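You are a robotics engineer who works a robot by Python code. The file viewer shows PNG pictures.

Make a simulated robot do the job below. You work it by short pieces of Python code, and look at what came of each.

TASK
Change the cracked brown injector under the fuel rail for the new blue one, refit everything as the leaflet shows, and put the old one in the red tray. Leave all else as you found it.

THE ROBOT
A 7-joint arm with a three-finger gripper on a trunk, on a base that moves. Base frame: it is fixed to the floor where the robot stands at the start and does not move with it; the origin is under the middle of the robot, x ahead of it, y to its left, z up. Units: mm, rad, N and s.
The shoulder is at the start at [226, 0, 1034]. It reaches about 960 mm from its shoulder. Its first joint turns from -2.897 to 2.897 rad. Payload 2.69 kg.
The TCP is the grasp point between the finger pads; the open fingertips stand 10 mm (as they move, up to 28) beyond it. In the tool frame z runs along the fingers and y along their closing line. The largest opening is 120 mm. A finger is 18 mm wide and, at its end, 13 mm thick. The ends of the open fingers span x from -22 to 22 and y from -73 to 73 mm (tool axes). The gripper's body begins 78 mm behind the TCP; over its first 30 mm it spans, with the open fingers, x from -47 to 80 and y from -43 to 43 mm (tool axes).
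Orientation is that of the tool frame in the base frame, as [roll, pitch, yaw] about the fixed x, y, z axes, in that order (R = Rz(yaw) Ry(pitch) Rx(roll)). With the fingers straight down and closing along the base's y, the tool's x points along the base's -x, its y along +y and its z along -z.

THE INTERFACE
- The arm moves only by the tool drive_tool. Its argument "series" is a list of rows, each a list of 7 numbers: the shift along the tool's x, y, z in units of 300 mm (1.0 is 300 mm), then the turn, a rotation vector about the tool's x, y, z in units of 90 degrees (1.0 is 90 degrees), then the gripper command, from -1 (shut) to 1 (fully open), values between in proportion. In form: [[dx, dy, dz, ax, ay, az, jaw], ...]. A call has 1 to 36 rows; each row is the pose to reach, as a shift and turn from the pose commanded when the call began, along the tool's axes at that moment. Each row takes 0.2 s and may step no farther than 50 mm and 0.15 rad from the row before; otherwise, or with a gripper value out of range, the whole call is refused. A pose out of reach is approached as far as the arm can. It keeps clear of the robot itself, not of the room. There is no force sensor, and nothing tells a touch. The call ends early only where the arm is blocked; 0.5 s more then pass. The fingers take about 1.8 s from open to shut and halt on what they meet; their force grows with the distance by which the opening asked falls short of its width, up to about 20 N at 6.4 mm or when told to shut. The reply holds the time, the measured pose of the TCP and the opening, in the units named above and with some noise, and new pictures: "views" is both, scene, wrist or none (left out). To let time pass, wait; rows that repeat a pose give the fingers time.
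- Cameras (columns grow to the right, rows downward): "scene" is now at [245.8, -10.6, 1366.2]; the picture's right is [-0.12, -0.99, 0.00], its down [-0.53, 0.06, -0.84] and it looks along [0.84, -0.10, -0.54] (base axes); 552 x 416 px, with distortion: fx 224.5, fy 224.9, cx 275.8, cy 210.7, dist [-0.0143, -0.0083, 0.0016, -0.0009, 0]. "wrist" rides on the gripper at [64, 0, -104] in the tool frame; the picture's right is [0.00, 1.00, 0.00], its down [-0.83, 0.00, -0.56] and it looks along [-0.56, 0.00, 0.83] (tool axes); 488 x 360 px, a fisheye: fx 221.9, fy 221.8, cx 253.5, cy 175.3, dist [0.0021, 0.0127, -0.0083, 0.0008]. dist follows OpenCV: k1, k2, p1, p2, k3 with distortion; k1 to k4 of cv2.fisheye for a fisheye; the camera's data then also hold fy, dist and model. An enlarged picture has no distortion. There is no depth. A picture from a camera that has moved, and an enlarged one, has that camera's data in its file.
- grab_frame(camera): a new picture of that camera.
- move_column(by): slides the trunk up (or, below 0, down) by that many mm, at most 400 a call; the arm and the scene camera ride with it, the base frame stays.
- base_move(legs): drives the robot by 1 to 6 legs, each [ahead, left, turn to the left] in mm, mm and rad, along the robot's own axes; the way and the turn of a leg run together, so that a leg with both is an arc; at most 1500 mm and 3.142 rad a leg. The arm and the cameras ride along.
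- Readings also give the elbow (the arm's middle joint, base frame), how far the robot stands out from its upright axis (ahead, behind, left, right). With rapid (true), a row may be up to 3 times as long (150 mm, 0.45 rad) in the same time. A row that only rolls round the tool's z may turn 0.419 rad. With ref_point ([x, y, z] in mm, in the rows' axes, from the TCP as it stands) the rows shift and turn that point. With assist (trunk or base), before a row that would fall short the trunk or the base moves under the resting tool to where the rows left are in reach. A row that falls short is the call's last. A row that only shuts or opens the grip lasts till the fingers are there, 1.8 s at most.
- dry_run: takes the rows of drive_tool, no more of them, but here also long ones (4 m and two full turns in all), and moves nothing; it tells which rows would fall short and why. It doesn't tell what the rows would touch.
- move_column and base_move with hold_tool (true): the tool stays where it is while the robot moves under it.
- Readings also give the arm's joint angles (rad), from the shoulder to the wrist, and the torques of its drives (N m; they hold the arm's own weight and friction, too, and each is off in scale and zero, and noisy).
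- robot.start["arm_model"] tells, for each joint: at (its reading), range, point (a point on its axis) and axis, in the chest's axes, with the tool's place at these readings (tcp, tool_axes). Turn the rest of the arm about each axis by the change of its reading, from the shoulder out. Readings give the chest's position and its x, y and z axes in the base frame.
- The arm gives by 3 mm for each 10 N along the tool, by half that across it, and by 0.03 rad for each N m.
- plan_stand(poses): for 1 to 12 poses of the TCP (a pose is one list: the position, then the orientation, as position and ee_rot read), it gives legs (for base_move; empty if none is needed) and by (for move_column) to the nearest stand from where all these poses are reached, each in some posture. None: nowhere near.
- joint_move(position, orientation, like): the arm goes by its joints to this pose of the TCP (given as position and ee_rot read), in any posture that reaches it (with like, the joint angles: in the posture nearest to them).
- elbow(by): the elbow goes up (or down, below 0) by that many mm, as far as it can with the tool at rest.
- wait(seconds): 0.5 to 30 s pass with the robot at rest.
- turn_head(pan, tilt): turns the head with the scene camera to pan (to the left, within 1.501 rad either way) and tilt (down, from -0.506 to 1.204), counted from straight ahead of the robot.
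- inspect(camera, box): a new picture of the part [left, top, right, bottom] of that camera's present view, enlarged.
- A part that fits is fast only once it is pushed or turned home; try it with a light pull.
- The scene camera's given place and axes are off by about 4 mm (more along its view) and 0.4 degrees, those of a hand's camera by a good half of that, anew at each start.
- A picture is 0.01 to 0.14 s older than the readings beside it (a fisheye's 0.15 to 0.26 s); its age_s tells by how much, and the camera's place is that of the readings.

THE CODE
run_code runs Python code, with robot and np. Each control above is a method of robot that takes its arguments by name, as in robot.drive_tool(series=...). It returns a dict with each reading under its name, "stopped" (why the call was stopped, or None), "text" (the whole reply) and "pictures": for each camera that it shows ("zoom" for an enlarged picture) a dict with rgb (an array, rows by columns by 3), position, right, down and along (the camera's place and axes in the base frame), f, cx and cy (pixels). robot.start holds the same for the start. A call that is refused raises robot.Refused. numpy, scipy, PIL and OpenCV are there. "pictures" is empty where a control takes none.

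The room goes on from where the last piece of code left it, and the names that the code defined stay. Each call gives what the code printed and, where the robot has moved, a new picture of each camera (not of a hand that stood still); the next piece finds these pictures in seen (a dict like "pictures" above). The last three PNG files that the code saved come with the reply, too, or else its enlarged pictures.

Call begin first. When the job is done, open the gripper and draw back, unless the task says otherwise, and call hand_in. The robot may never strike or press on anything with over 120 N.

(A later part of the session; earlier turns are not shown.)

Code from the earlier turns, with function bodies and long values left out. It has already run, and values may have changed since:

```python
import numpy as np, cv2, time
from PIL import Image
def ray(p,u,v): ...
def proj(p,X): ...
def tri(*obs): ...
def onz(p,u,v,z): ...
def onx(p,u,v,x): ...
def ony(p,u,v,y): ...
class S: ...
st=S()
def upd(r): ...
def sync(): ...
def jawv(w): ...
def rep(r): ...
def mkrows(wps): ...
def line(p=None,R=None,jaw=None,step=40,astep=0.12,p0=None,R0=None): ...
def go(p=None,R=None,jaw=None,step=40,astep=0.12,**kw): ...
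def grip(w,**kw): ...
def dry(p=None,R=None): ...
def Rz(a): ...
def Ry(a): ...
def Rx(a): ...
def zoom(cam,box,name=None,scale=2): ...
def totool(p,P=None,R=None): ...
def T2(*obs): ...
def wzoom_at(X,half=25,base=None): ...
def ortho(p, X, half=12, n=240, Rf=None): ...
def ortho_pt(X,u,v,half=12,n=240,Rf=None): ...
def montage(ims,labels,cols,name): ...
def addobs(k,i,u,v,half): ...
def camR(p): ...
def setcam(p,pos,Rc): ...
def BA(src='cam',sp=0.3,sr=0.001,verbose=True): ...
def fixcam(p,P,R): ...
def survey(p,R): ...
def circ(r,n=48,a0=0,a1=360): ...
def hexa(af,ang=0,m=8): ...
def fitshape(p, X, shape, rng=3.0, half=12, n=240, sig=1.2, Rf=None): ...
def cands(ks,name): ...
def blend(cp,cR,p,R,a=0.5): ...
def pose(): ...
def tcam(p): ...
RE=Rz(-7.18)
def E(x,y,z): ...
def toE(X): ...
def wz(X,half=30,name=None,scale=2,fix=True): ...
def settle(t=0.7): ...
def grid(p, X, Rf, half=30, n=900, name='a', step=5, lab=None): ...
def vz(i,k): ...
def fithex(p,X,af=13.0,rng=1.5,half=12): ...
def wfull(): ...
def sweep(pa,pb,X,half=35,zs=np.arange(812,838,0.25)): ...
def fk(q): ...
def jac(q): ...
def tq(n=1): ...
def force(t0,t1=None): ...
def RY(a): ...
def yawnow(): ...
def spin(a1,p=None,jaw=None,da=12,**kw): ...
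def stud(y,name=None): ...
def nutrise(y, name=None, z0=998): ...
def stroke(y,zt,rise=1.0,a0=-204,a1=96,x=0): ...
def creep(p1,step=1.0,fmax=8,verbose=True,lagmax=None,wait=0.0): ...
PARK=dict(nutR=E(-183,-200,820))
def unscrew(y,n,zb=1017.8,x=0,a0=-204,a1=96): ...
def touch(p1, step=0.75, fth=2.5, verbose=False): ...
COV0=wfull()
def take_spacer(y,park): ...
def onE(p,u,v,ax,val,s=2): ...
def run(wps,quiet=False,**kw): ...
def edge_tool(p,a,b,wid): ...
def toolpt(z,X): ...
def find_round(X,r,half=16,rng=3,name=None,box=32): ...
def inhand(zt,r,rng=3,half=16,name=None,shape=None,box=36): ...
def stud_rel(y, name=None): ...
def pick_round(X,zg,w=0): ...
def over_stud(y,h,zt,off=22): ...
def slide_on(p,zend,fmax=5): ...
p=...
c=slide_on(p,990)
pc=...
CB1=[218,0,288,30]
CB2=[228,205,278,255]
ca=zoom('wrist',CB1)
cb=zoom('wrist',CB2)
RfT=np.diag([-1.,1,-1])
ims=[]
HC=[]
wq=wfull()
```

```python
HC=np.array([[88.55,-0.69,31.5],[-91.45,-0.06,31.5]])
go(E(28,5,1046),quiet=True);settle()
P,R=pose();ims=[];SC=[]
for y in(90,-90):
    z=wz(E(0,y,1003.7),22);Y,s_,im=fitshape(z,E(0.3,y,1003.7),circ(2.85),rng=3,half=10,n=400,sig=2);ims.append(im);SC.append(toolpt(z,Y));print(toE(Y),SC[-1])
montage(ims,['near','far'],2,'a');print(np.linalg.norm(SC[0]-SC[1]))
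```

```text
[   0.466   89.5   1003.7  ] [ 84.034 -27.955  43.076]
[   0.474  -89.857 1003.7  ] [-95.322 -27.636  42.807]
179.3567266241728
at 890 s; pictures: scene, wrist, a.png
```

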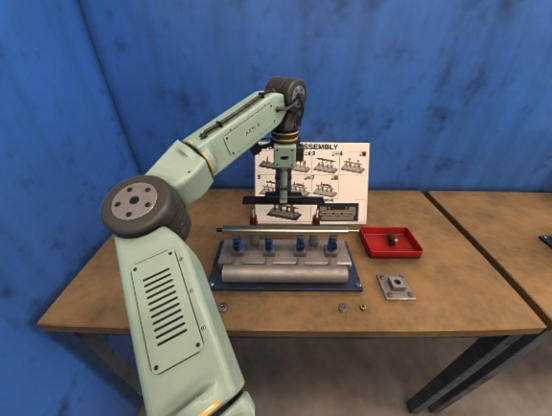

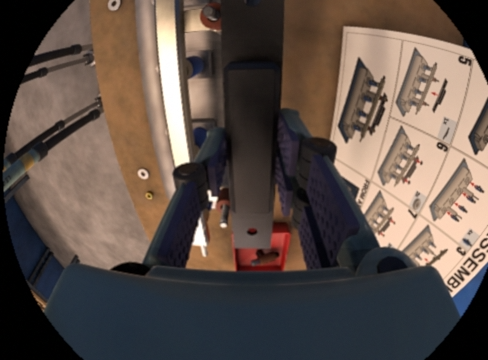

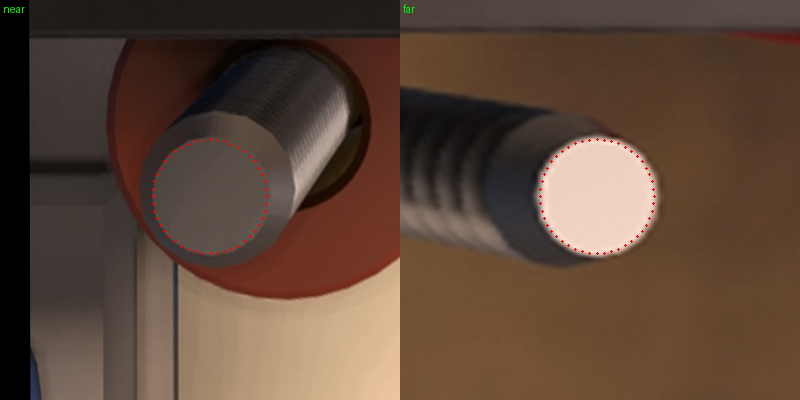

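```python
p=st.cp+st.cR@np.array([-4.45,-27.5,0]);print(toE(p));go(p,step=6,quiet=True);go([p[0],p[1],1042],quiet=True);settle()
ok=creep([p[0],p[1],1031],step=1.1,fmax=3.5);print(ok);settle()
zoom('wrist',CB1,'a');zoom('wrist',CB2,'b');zoom('scene',[240,190,330,240],'c');
```

```text
[   0.5     0.55 1046.  ]
cmd [   0.5    0.6 1040.9] meas [   0.2    1.5 1043.3] F [ 0.3 -1.   1.1] lag 1.5 w 29.9
cmd [   0.5    0.6 1039.8] meas [   0.2    1.6 1043.3] F [-0.7 -0.2  1.1] lag 2.6 w 29.9
cmd [   0.5    0.6 1038.7] meas [   1.4    1.  1039.9] F [-0.3 -0.   1.5] lag 0.3 w 29.9
cmd [   0.5    0.6 1037.6] meas [   0.2    1.4 1039.3] F [ 1.7 -1.2  0.6] lag 0.8 w 29.9
cmd [   0.5    0.6 1036.5] meas [   0.2    1.4 1039.3] F [-0.3 -0.6  1.1] lag 1.9 w 29.9
cmd [   0.5    0.6 1035.4] meas [   1.4    1.1 1037.1] F [ 0.6 -0.9  0.7] lag 0.8 w 29.9
cmd [   0.5    0.6 1034.3] meas [   1.2    0.5 1036.4] F [-0.2 -0.1  0.6] lag 1.2 w 29.9
cmd [   0.5    0.6 1033.2] meas [  -0.8    0.3 1035.1] F [ 0.6 -1.3  1.2] lag 1.0 w 29.9
cmd [   0.5    0.6 1032.1] meas [   2.6    1.  1033.2] F [ 0.9 -0.8  1.4] lag 0.2 w 29.9
cmd [   0.5    0.6 1031. ] meas [   0.6    1.7 1032. ] F [ 1.1 -1.1  1.1] lag 0.1 w 29.9
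True
at 898 s; pictures: scene, wrist, a.png, b.png, c.png
```

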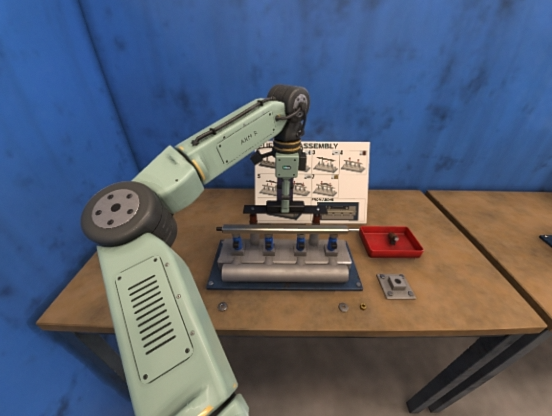

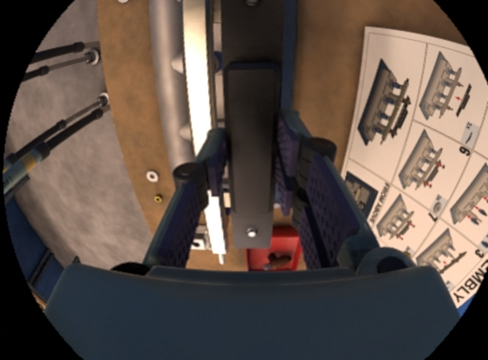

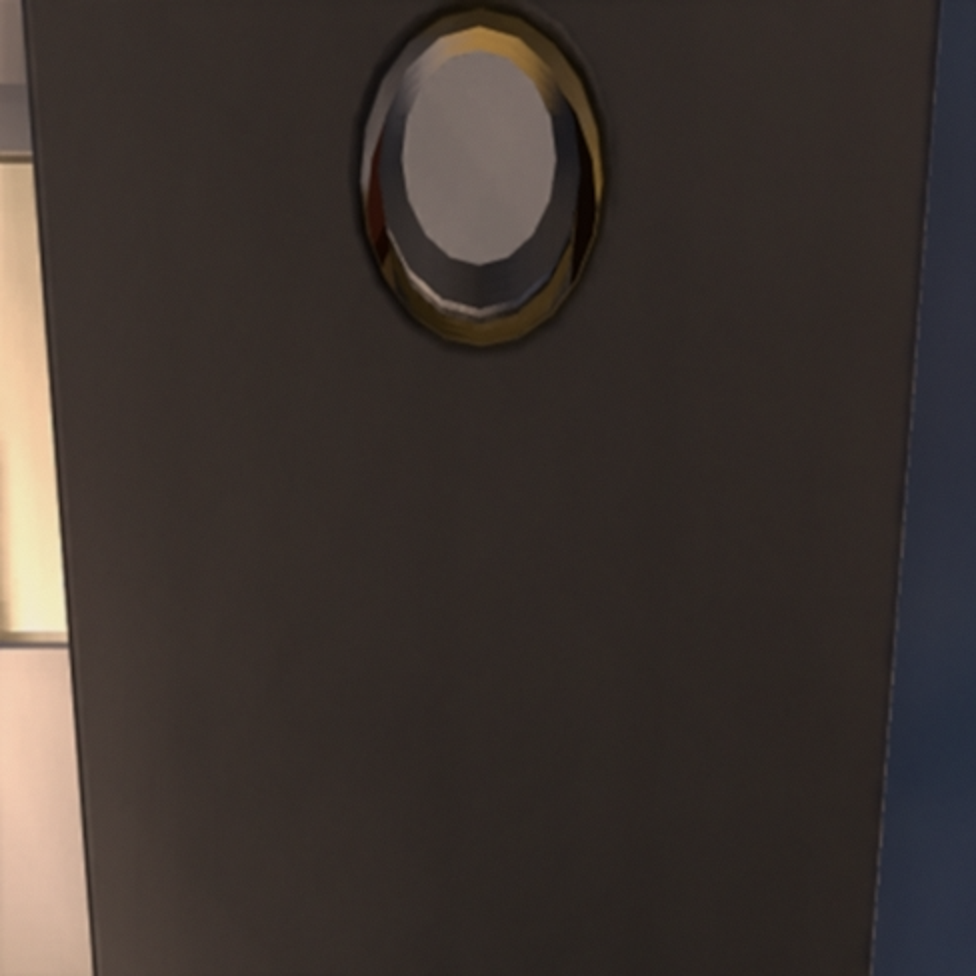

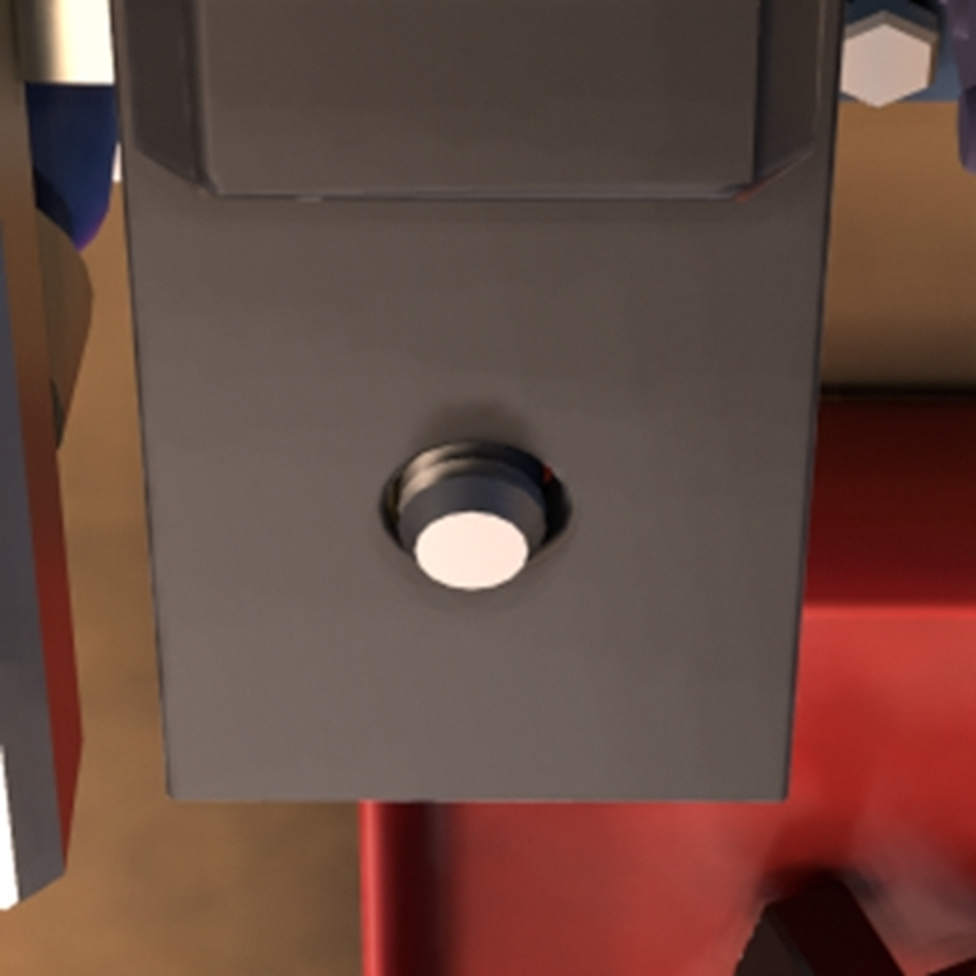

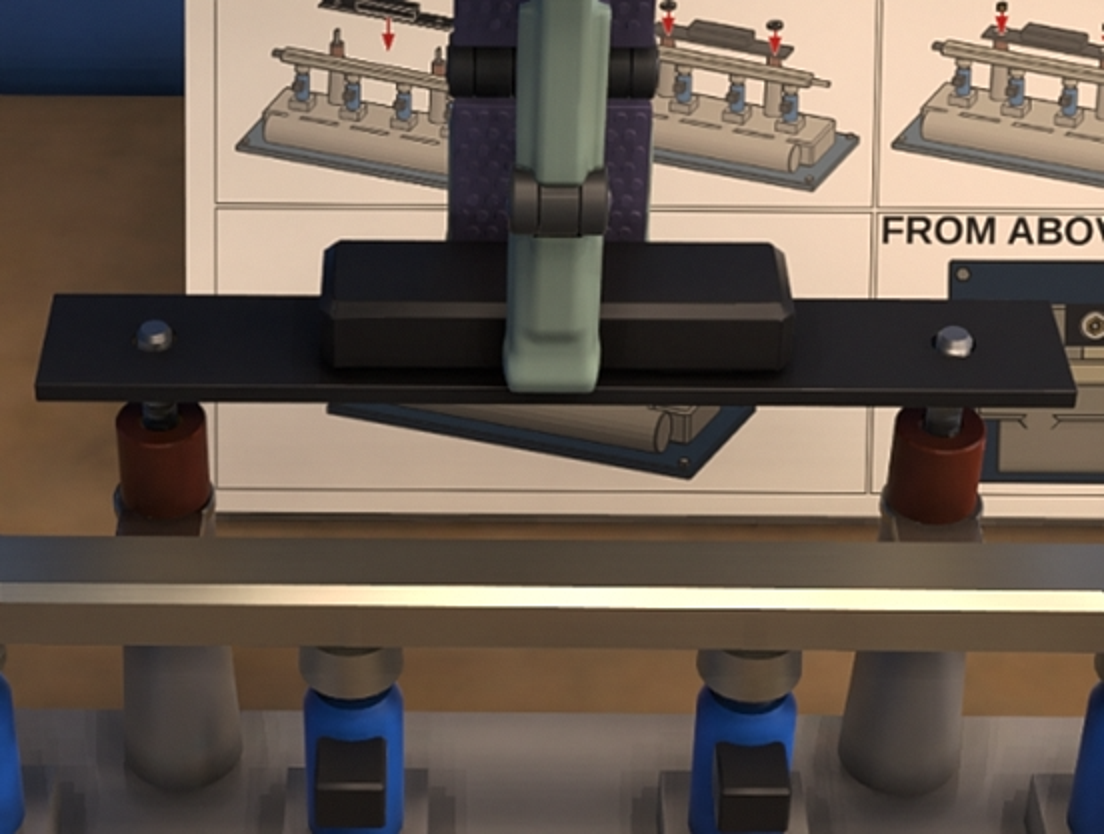

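```python
ok=creep([p[0],p[1],1017],step=2.5,fmax=4.5,verbose=False);print(ok);settle(0.5)
c=touch([p[0],p[1],1008],step=1,fth=6);print(toE(c),toE(st.p))
if abs(c[2]-1013)<2.5:
    go(c,quiet=True);grip(42,quiet=True);go([c[0],c[1],1060],step=10,quiet=True)
    spin(0,E(-183,160,1050),jaw=jawv(31),quiet=True);zoom('scene',[240,190,330,250],'c')
    go(E(-183,160,870),step=25,quiet=True);settle()
    z,Y=find_round(E(-183,160,824),11.6,name='a');print(toE(Y),toolpt(z,Y))
```

```text
True
touch [(1016.0, 1018.9, 0.3), (1015.0, 1017.3, -0.0), (1014.0, 1017.0, 0.7), (1013.0, 1015.6, 1.4), (1012.0, 1015.5, 5.4), (1011.0, 1015.4, 6.7)]
[   0.5      0.55  1013.007] [  -0.041    0.269 1015.4  ]
[-183.872  159.4    824.   ] [ 0.535 -1.073 46.8  ]
at 916 s; pictures: scene, wrist, c.png, a.png
```

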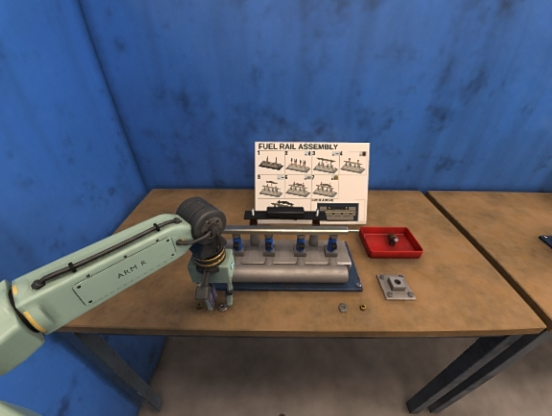

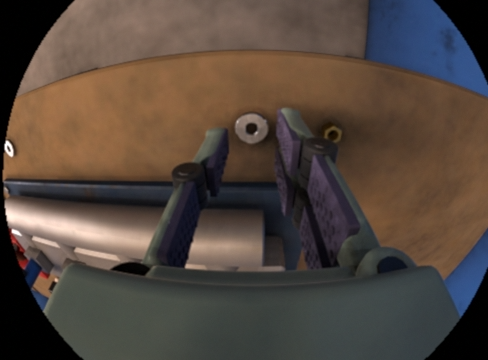

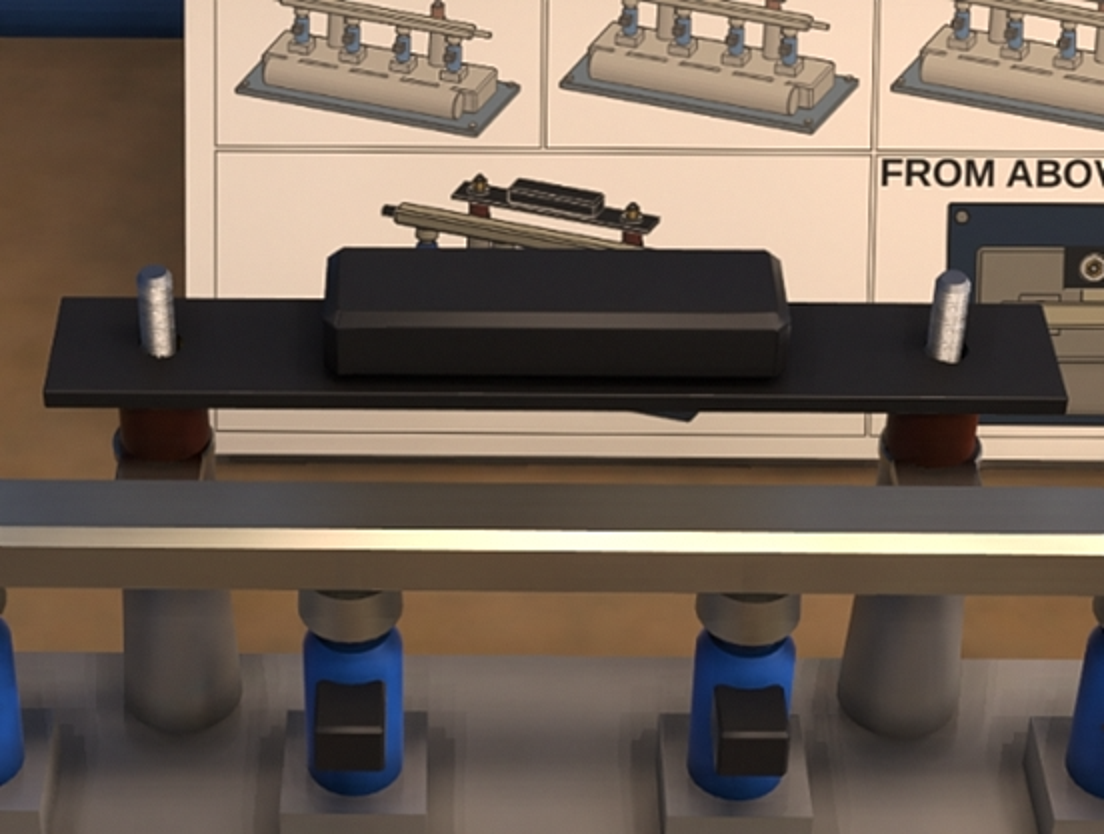

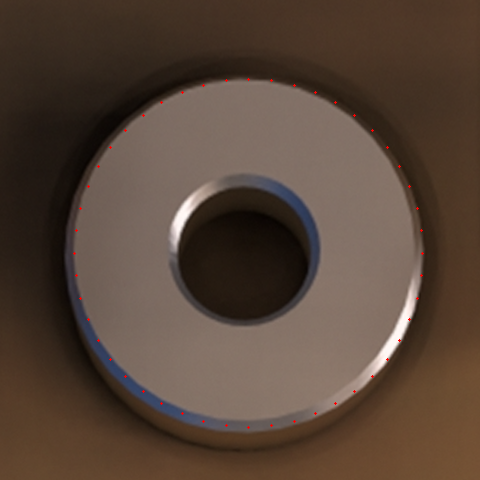

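```python
def pick_washer(X):
    go([X[0],X[1],851],step=8,jaw=jawv(29),quiet=True);settle(0.5)
    c=touch([X[0],X[1],843],step=0.75,fth=3)
    go(c+[0,0,0.6],quiet=True);grip(19.5,quiet=True);settle(0.5);print('w',st.w,toE(c))
    go(st.cp+[0,0,20],step=5,quiet=True);settle(0.5);print('w',st.w)
pick_washer(st.cp+st.cR@(toolpt(z,Y)+[-0.2,0.2,0]))
h=inhand(24.2,5.0,name='a',rng=2.5);print(h)
wz(st.cp+st.cR@[0,0,24],34,'b');
```

```text
touch [(850.3, 852.1, -0.1), (849.5, 851.0, -0.2), (848.8, 851.0, -0.1), (848.1, 849.3, 0.0), (847.4, 850.0, -0.2), (846.6, 847.6, 0.6), (845.9, 847.6, 0.9), (845.2, 847.6, 2.6), (844.5, 847.6, 5.5)]
w 22.8 [-183.335  159.127  846.109]
w 22.8
[ 0.267  0.214 24.2  ]
at 930 s; pictures: scene, wrist, a.png, b.png
```

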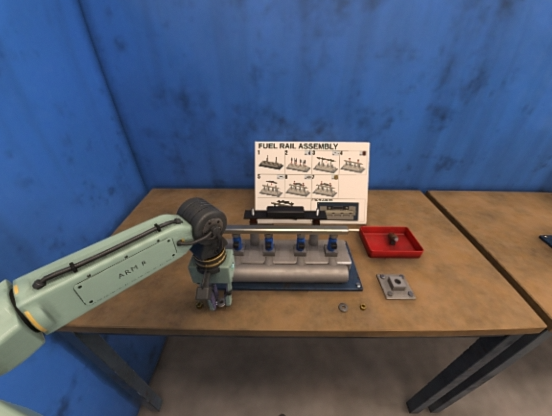

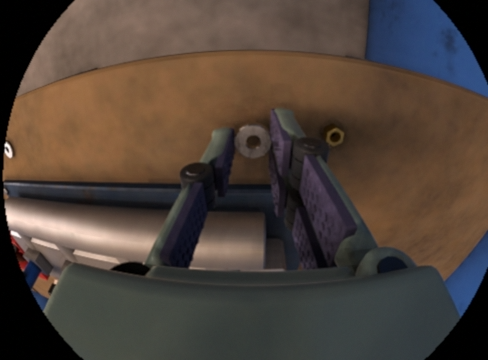

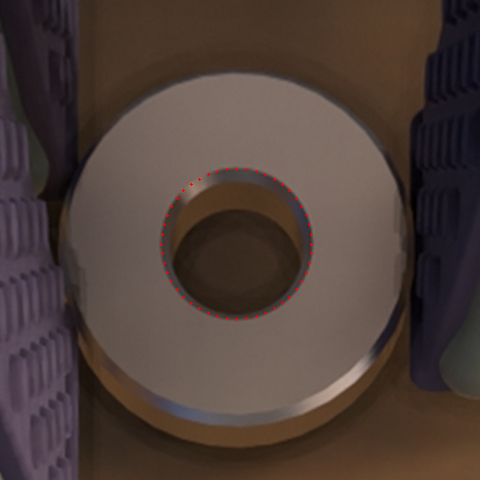

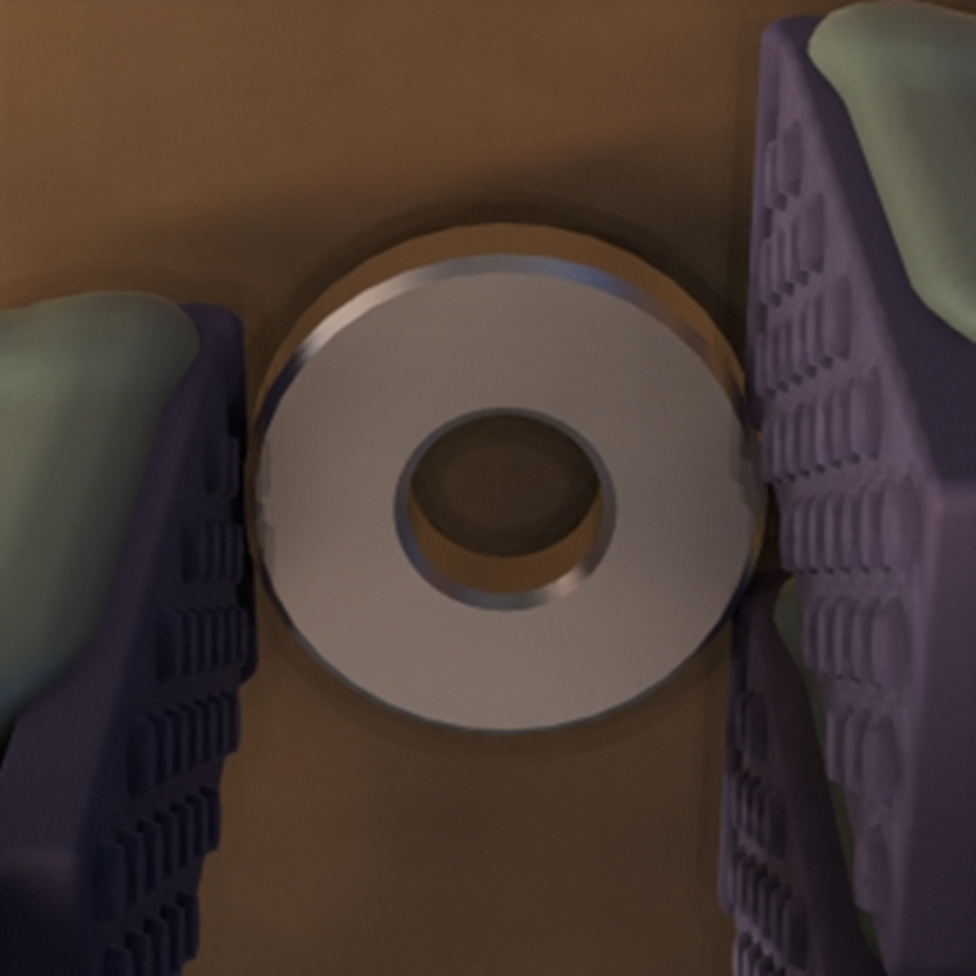

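```python
p=over_stud(90,h,1036);print(st.w)
go([p[0],p[1],1033],quiet=True);settle()
wz(st.cp+st.cR@[0,0,24],34,'a');
```

```text
stud [   0.425   88.811 1002.571] aim [   0.692   88.597 1036.   ]
22.8
at 939 s; pictures: scene, wrist, b.png, a.png
```

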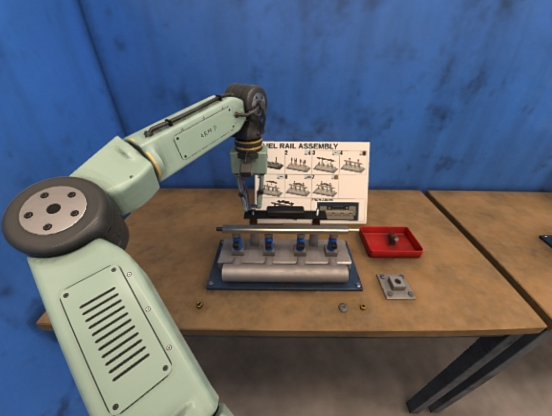

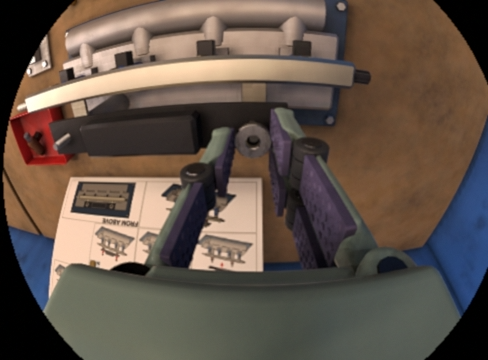

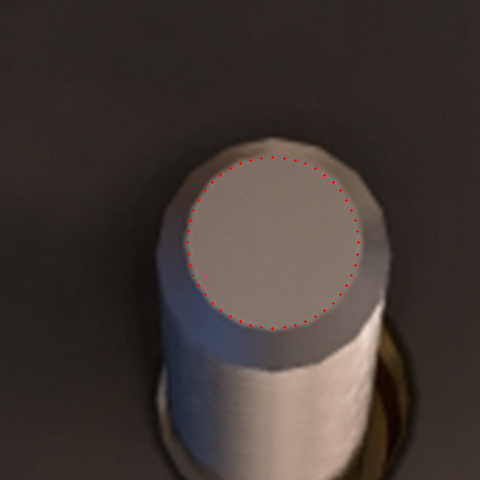

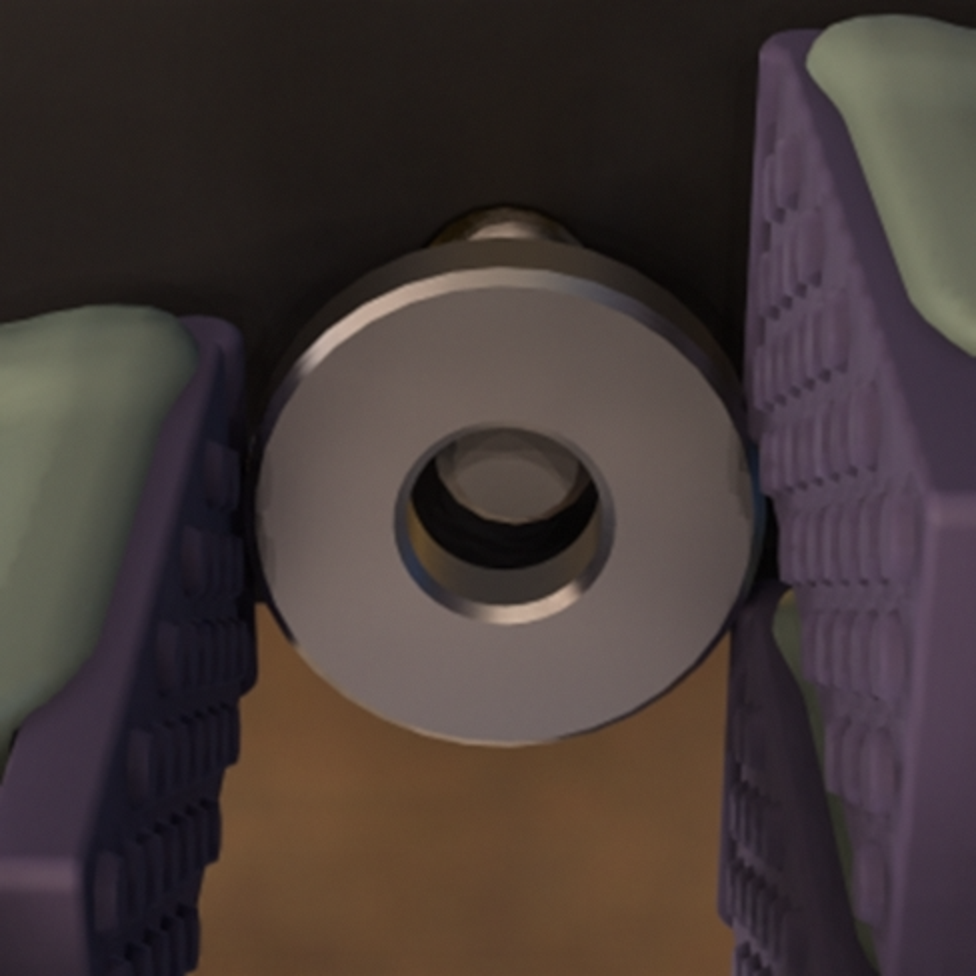

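```python
p=p+RE@[0,0.3,0]
c=slide_on(p,1010.5);print(toE(st.cp),toE(st.p),st.w);wz(E(0,90,987),34,'c')
if c is not None and abs(c[2]-1010.3)<2.5:
    go(c+[0,0,0.4],quiet=True);grip(29,quiet=True);go([c[0],c[1],1040],step=8,quiet=True);go([c[0],c[1],1060],quiet=True)
    go(E(-183,-150,1050),jaw=jawv(31),quiet=True);go(E(-183,-150,870),step=25,quiet=True);settle()
    z,Y=find_round(E(-183,-150,824),5.0,name='a',rng=2.5);print(toE(Y),toolpt(z,Y))
```

```text
touch [(1013.5, 1015.6, -0.0), (1012.5, 1015.5, -0.1), (1011.5, 1013.7, 0.6), (1010.5, 1013.3, 1.9), (1009.5, 1013.2, 2.8), (1008.5, 1013.2, 5.1)]
[   0.692   88.897 1008.5  ] [   1.375   88.236 1013.2  ] 22.8
[-181.61  -151.277  824.   ] [-2.18   0.134 49.098]
at 959 s; pictures: scene, wrist, c.png, a.png
```

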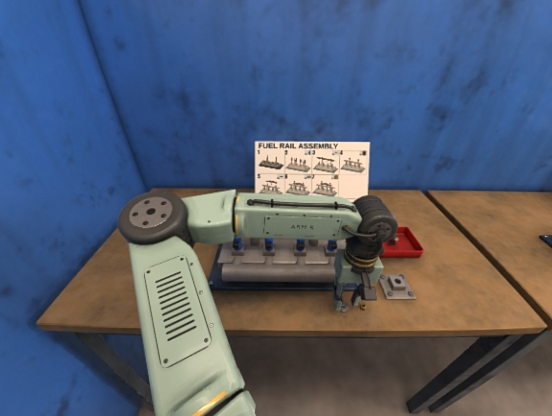

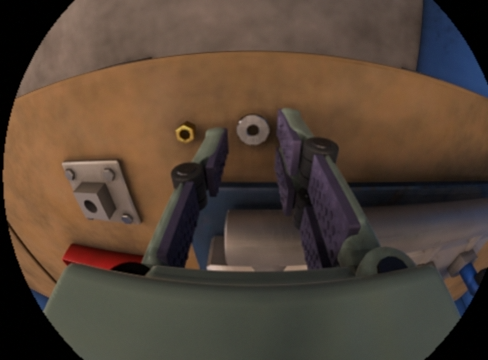

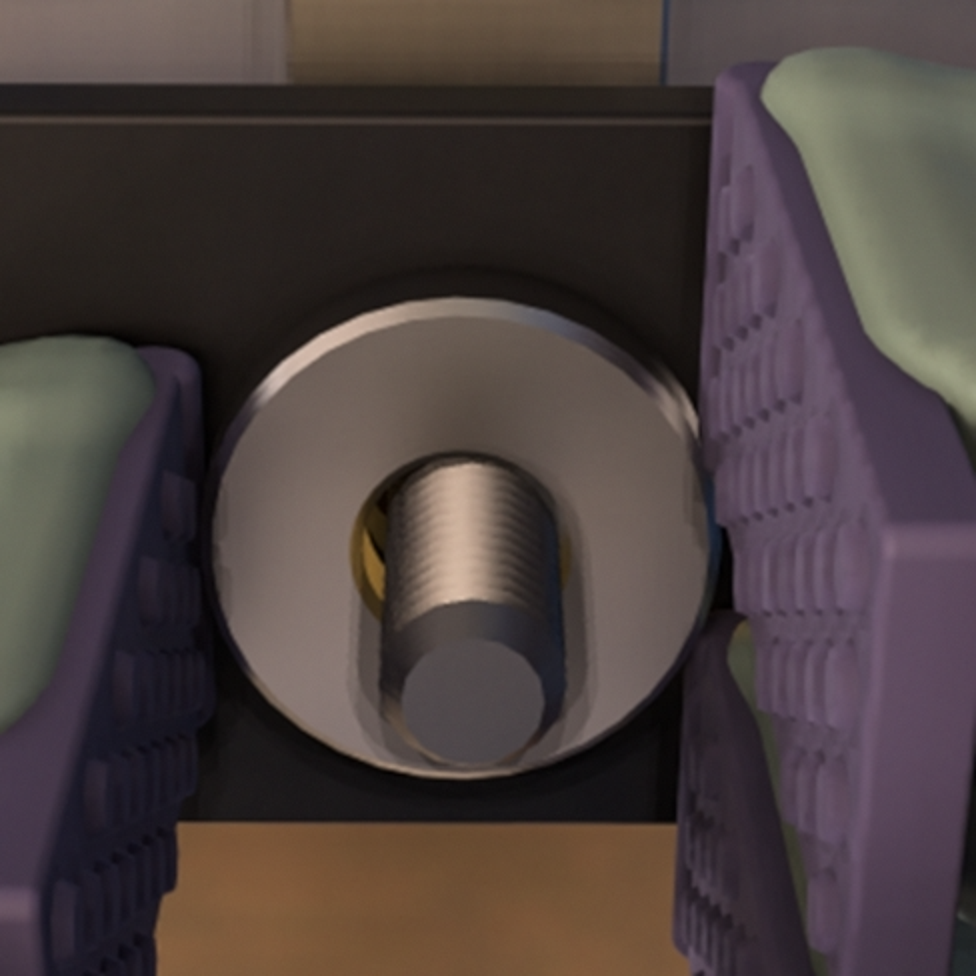

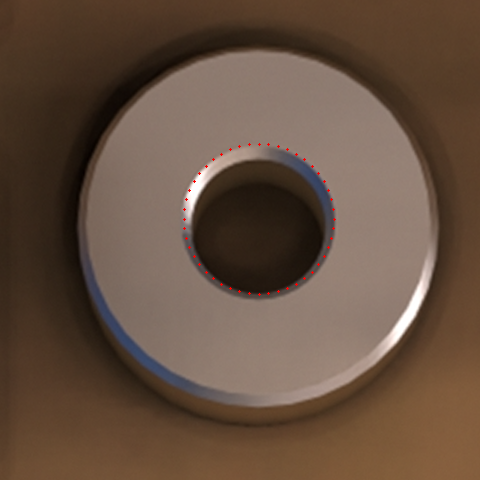

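```python
pick_washer(st.cp+st.cR@np.array([-1.5,0.15,0]))
h=inhand(24.2,5.0,name='c',rng=2.5);print(h)
if st.w>22:
    p=over_stud(-90,h,1036);print(st.w)
    go([p[0],p[1],1033],quiet=True);settle()
    wz(st.cp+st.cR@[0,0,24],34,'a');
```

```text
touch [(850.3, 853.0, -1.3), (849.5, 853.0, -0.1), (848.8, 851.8, -0.1), (848.1, 851.5, -1.1), (847.4, 851.2, -1.2), (846.6, 850.2, -0.0), (845.9, 849.6, 0.8), (845.2, 848.6, 0.8), (844.5, 848.6, 0.8), (843.7, 848.5, 2.2), (843.0, 848.5, 5.0)]
w 23.4 [-181.5   -149.85   844.511]
w 23.4
[-0.103  0.195 24.2  ]
stud [   0.027  -90.31  1002.539] aim [  -0.076  -90.505 1036.   ]
23.4
at 984 s; pictures: scene, wrist, c.png, b.png, a.png
```

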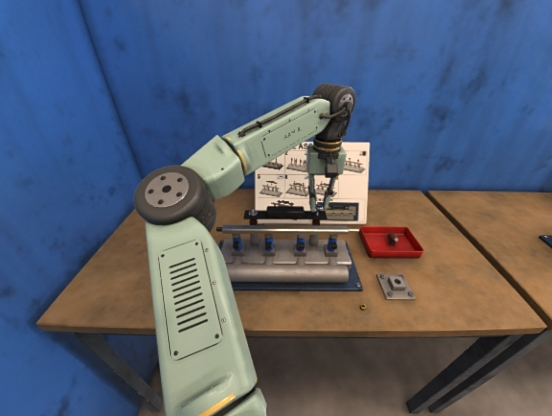

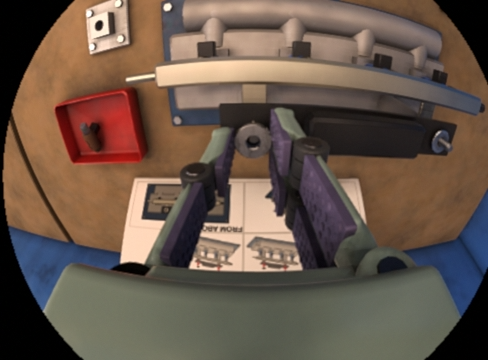

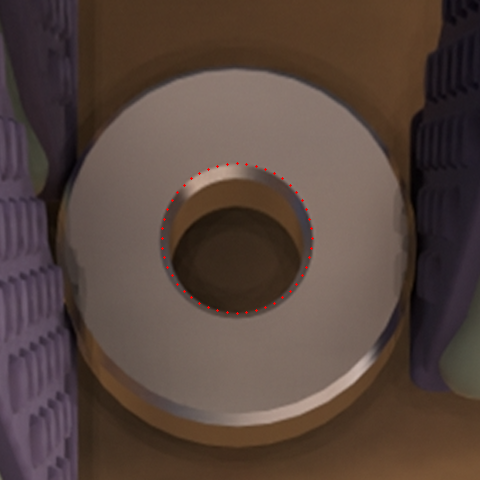

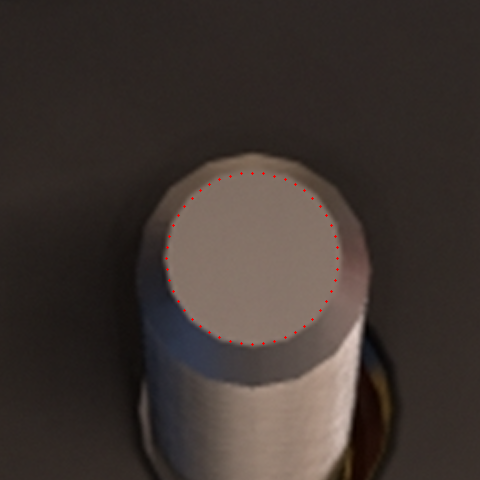

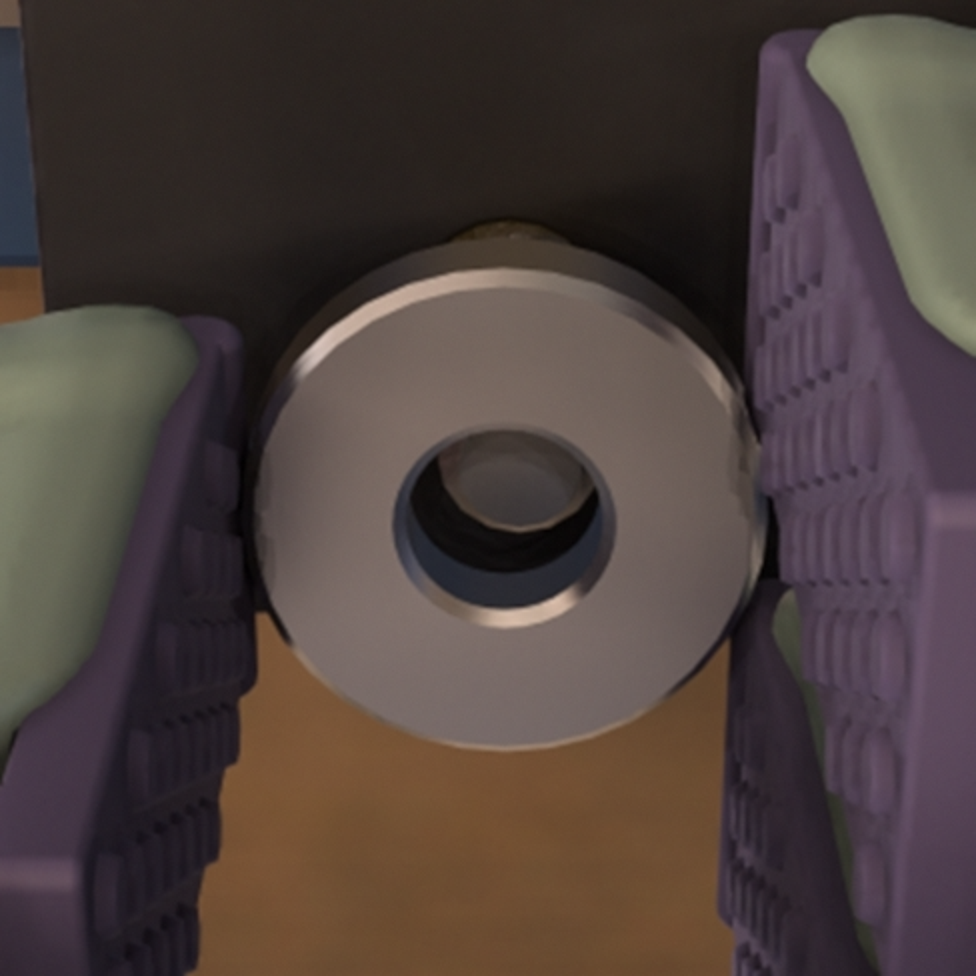

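```python
p=p+RE@[0.2,0.6,0];go([p[0],p[1],1033],quiet=True)
c=slide_on(p,1010.5);print(toE(st.cp),toE(st.p),st.w);wz(E(0,-90,987),34,'c')
if c is not None and abs(c[2]-1010.3)<2.5:
    go(c+[0,0,0.4],quiet=True);grip(29,quiet=True);go([c[0],c[1],1040],step=8,quiet=True);go([c[0],c[1],1060],quiet=True)
    go(E(-100,100,1070),quiet=True);settle();zoom('scene',[240,190,330,250],'b')
    go(E(-183,-200,1050),jaw=jawv(24),quiet=True);go(E(-183,-200,870),step=25,quiet=True);settle()
    z=wz(E(-183,-200,830),28);b=fithex(z,E(-183,-200,830.3),rng=3);Image.fromarray(cv2.resize(b[3],(480,480))).save('a.png');print(b[1],toE(b[2]),toolpt(z,b[2]),toE(z['P']))
```

```text
touch [(1013.5, 1017.5, -0.8), (1012.5, 1015.6, -1.0), (1011.5, 1014.5, -1.3), (1010.5, 1014.5, -0.3), (1009.5, 1013.1, -1.3), (1008.5, 1011.4, 0.6), (1007.5, 1011.1, 3.2), (1006.5, 1011.1, 3.3), (1005.5, 1011.0, 5.5)]
[   0.124  -89.905 1005.5  ] [   1.237  -90.684 1011.   ] 23.4
at 999 s; pictures: scene, wrist, c.png
```

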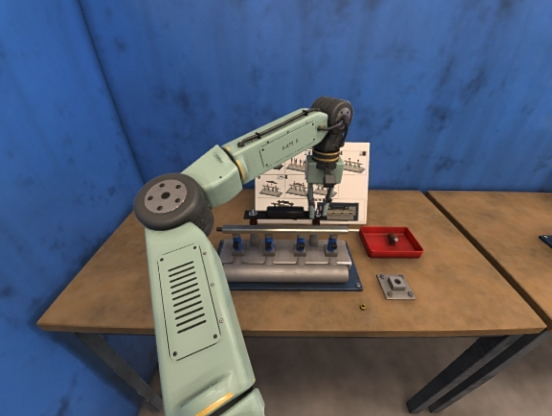

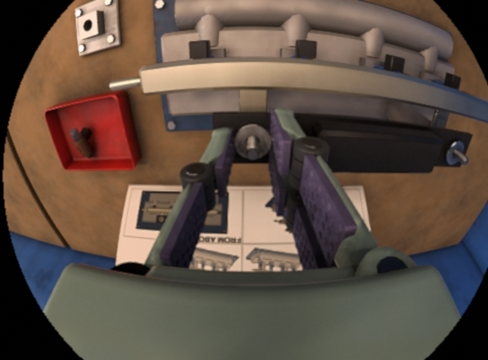

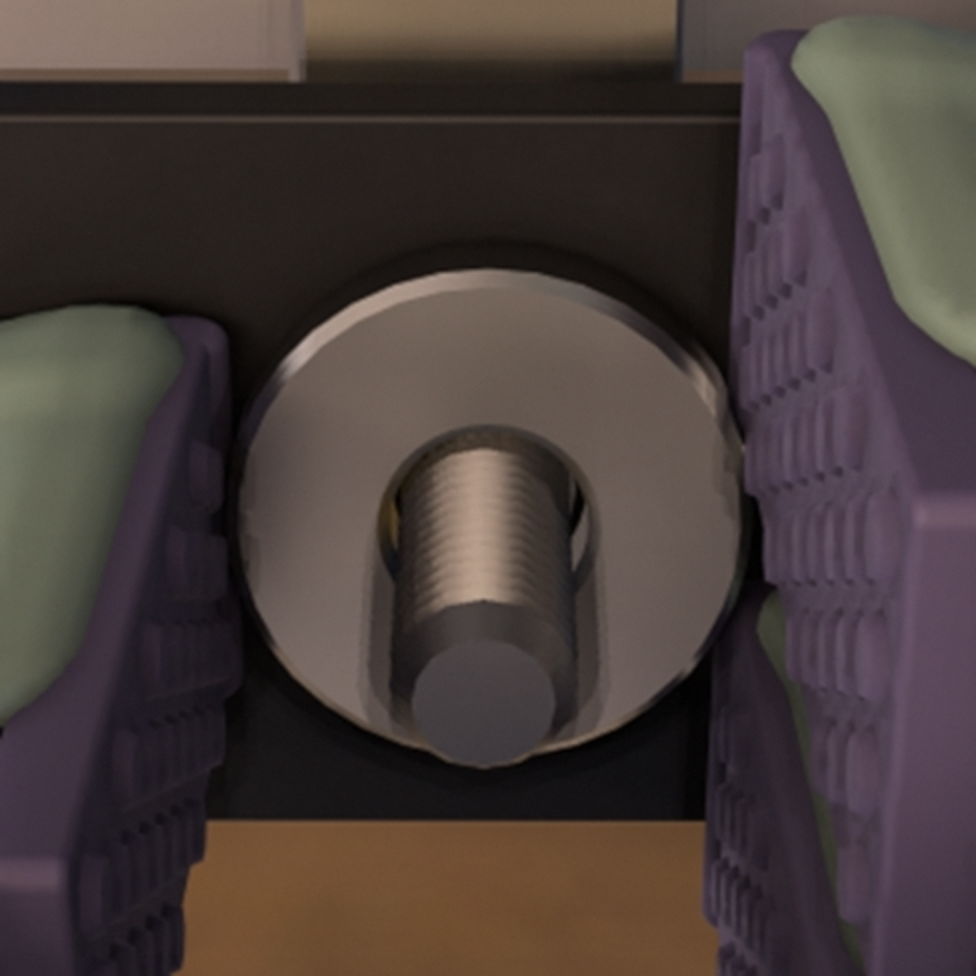

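```python
st.cp=st.cp+[0,0,2.0]
go([p[0],p[1],1010.8],quiet=True);grip(29,quiet=True);go([p[0],p[1],1040],step=8,quiet=True);go([p[0],p[1],1060],quiet=True)
go(E(-60,0,1075),quiet=True);settle();print(toE(st.p)-toE(st.cp));zoom('scene',[240,190,330,250],'b')
go(E(-183,-200,1050),jaw=jawv(24),quiet=True);go(E(-183,-200,870),step=25,quiet=True);settle()
z=wz(E(-183,-200,830),28);b=fithex(z,E(-183,-200,830.3),rng=3);Image.fromarray(cv2.resize(b[3],(480,480))).save('a.png');print(b[1],toE(b[2]),toolpt(z,b[2]),toE(z['P']),toE(st.p))
```

```text
[ 1.056 -1.003  1.8  ]
30 [-181.025 -199.225  830.3  ] [-1.933 -0.639 42.397] [-182.914 -198.647  872.7  ] [-182.914 -198.647  872.7  ]
at 1008 s; pictures: scene, wrist, b.png, a.png
```

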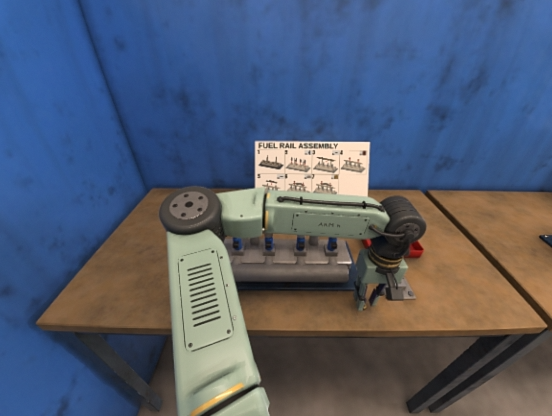

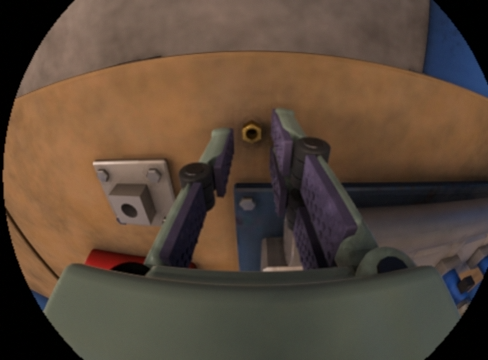

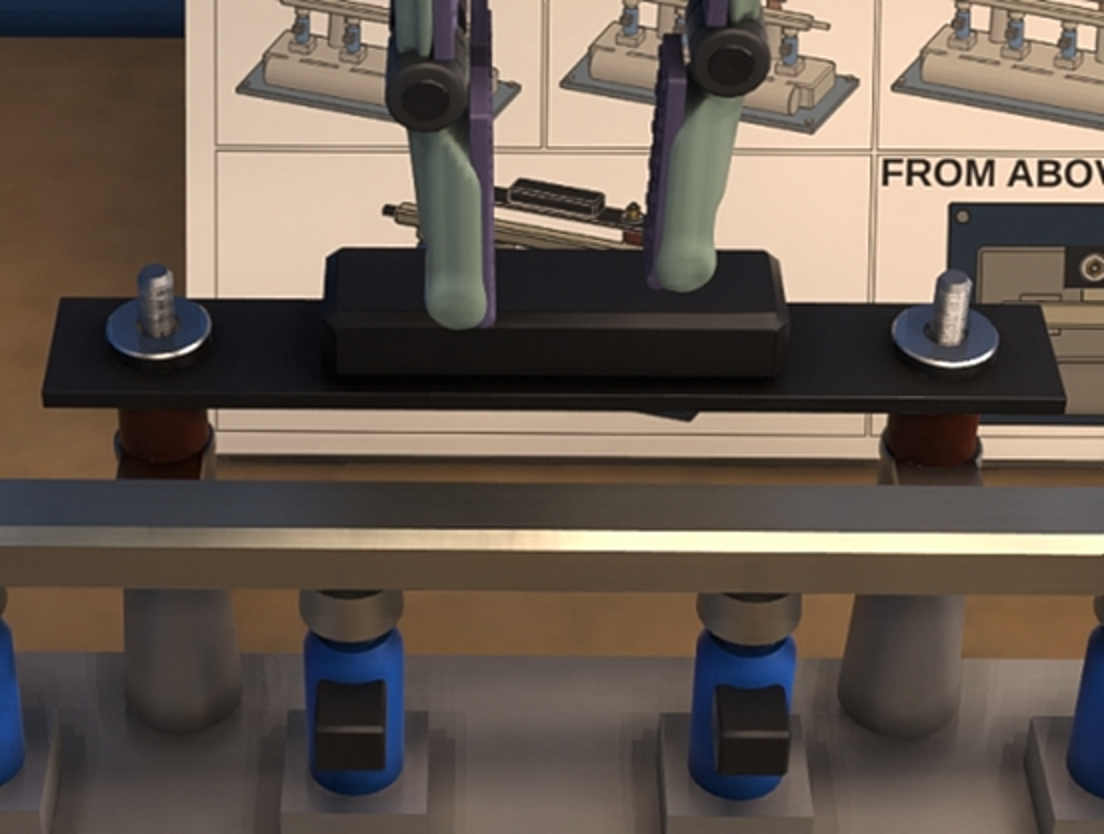

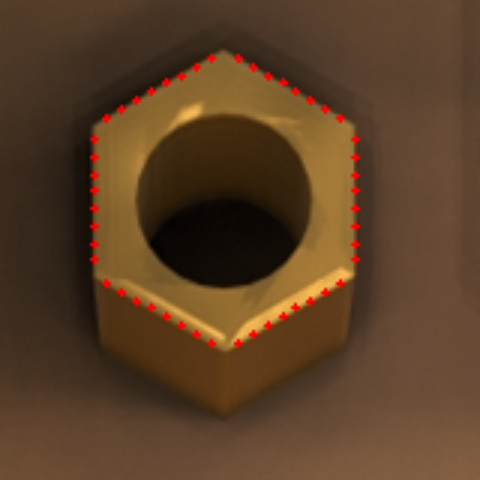

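```python
def pick_nut(X,zc):
    go([X[0],X[1],zc+8],step=8,quiet=True);go([X[0],X[1],zc],step=4,quiet=True);settle()
    zt=0.5*(st.p[2]-1+st.cp[2]+1)-830.3
    h=inhand(zt,0,shape=hexa(13,30),half=12,rng=2.5,box=28);print('before',h,toE(st.p))
    if np.hypot(h[0],h[1])>0.45:
        go(st.cp+st.cR@np.array([h[0],h[1],0]),quiet=True);settle()
        h=inhand(zt,0,shape=hexa(13,30),half=12,rng=2.5,box=28);print('trimmed',h)
    grip(0,quiet=True);settle(0.5);print('w',st.w)
    go(st.cp+[0,0,20],step=5,quiet=True);settle(0.5)
    h=inhand(zt,0,shape=hexa(13,30),half=12,rng=2.5,box=28,name='a');print('held',h,st.w);return h
h=pick_nut(st.cp+st.cR@np.array([-1.6,-0.6,0]),848.8)
wz(st.cp+st.cR@[0,0,24],30,'c');
```

```text
before [ 1.339  0.225 18.9  ] [-182.701 -200.334  849.6  ]
trimmed [ 0.376  0.225 18.9  ]
w 12.1
held [ 0.476  0.318 18.9  ] 12.1
at 1014 s; pictures: scene, wrist, a.png, c.png
```

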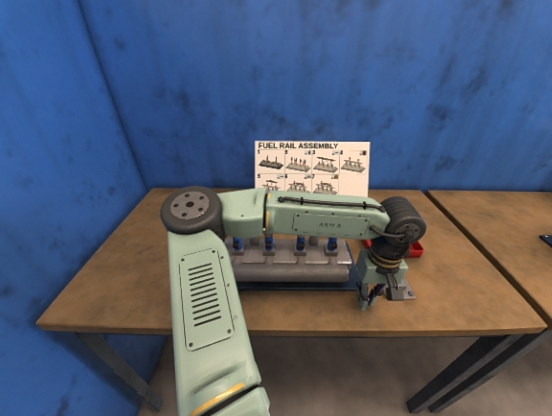

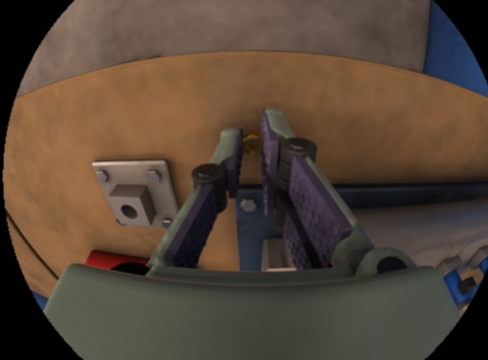

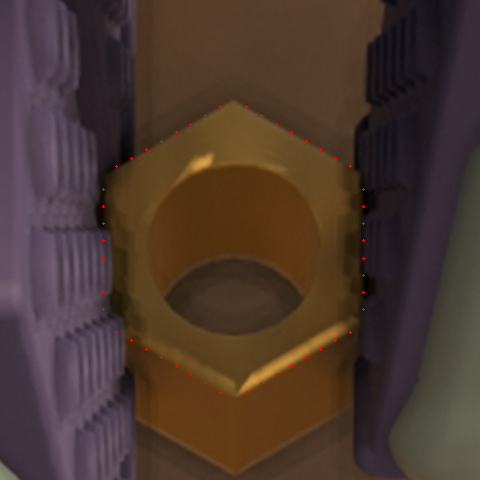

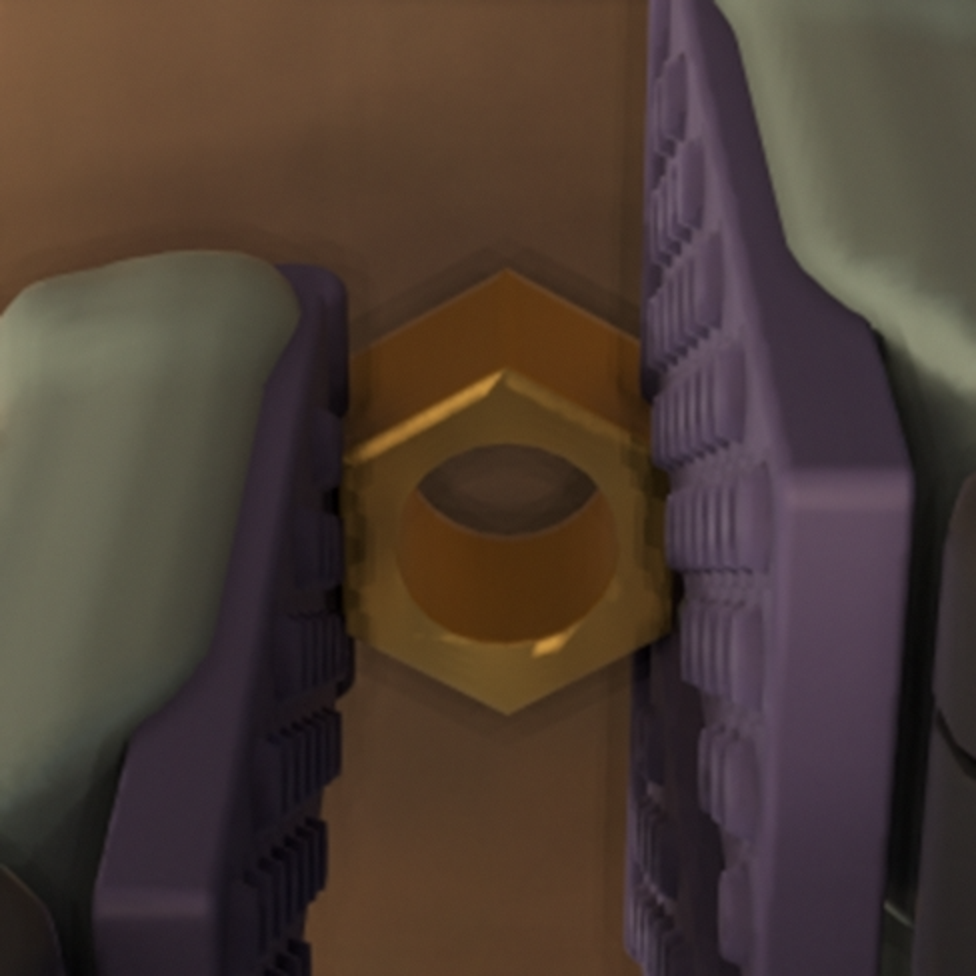

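```python
def nut_over(y,h,a,zt=1038):
    go([st.cp[0],st.cp[1],1060],step=25,quiet=True);spin(0,E(0,y,1060),quiet=True);spin(a,quiet=True)
    q=E(0,y,1060)-22*st.cR[:,0];go(q,quiet=True);go([q[0],q[1],zt],step=8,quiet=True);settle()
    S_=stud_rel(y,'b');p=S_-st.cR@np.array([h[0],h[1],0]);p[2]=zt;print('stud',toE(S_),'aim',toE(p),'meas-cmd',toE(st.p)-toE(st.cp))
    go(p,step=6,quiet=True);go([p[0],p[1],1035],quiet=True);settle();return p
h=inhand(20.0,0,shape=hexa(12.9,30),half=12,rng=2.5,box=28);print(h)
p=nut_over(-90,h,96)
NB=[223,112,283,172]
zoom('wrist',NB,'a');zoom('scene',[295,190,340,235],'c');print(toE(st.p))
```

```text
[-0.102  0.325 20.   ]
stud [   0.703  -89.546 1003.357] aim [   1.037  -89.614 1038.   ] meas-cmd [ 0.428 -1.89   0.6  ]
[   1.658  -90.833 1036.9  ]
at 1025 s; pictures: scene, wrist, b.png, a.png, c.png
```

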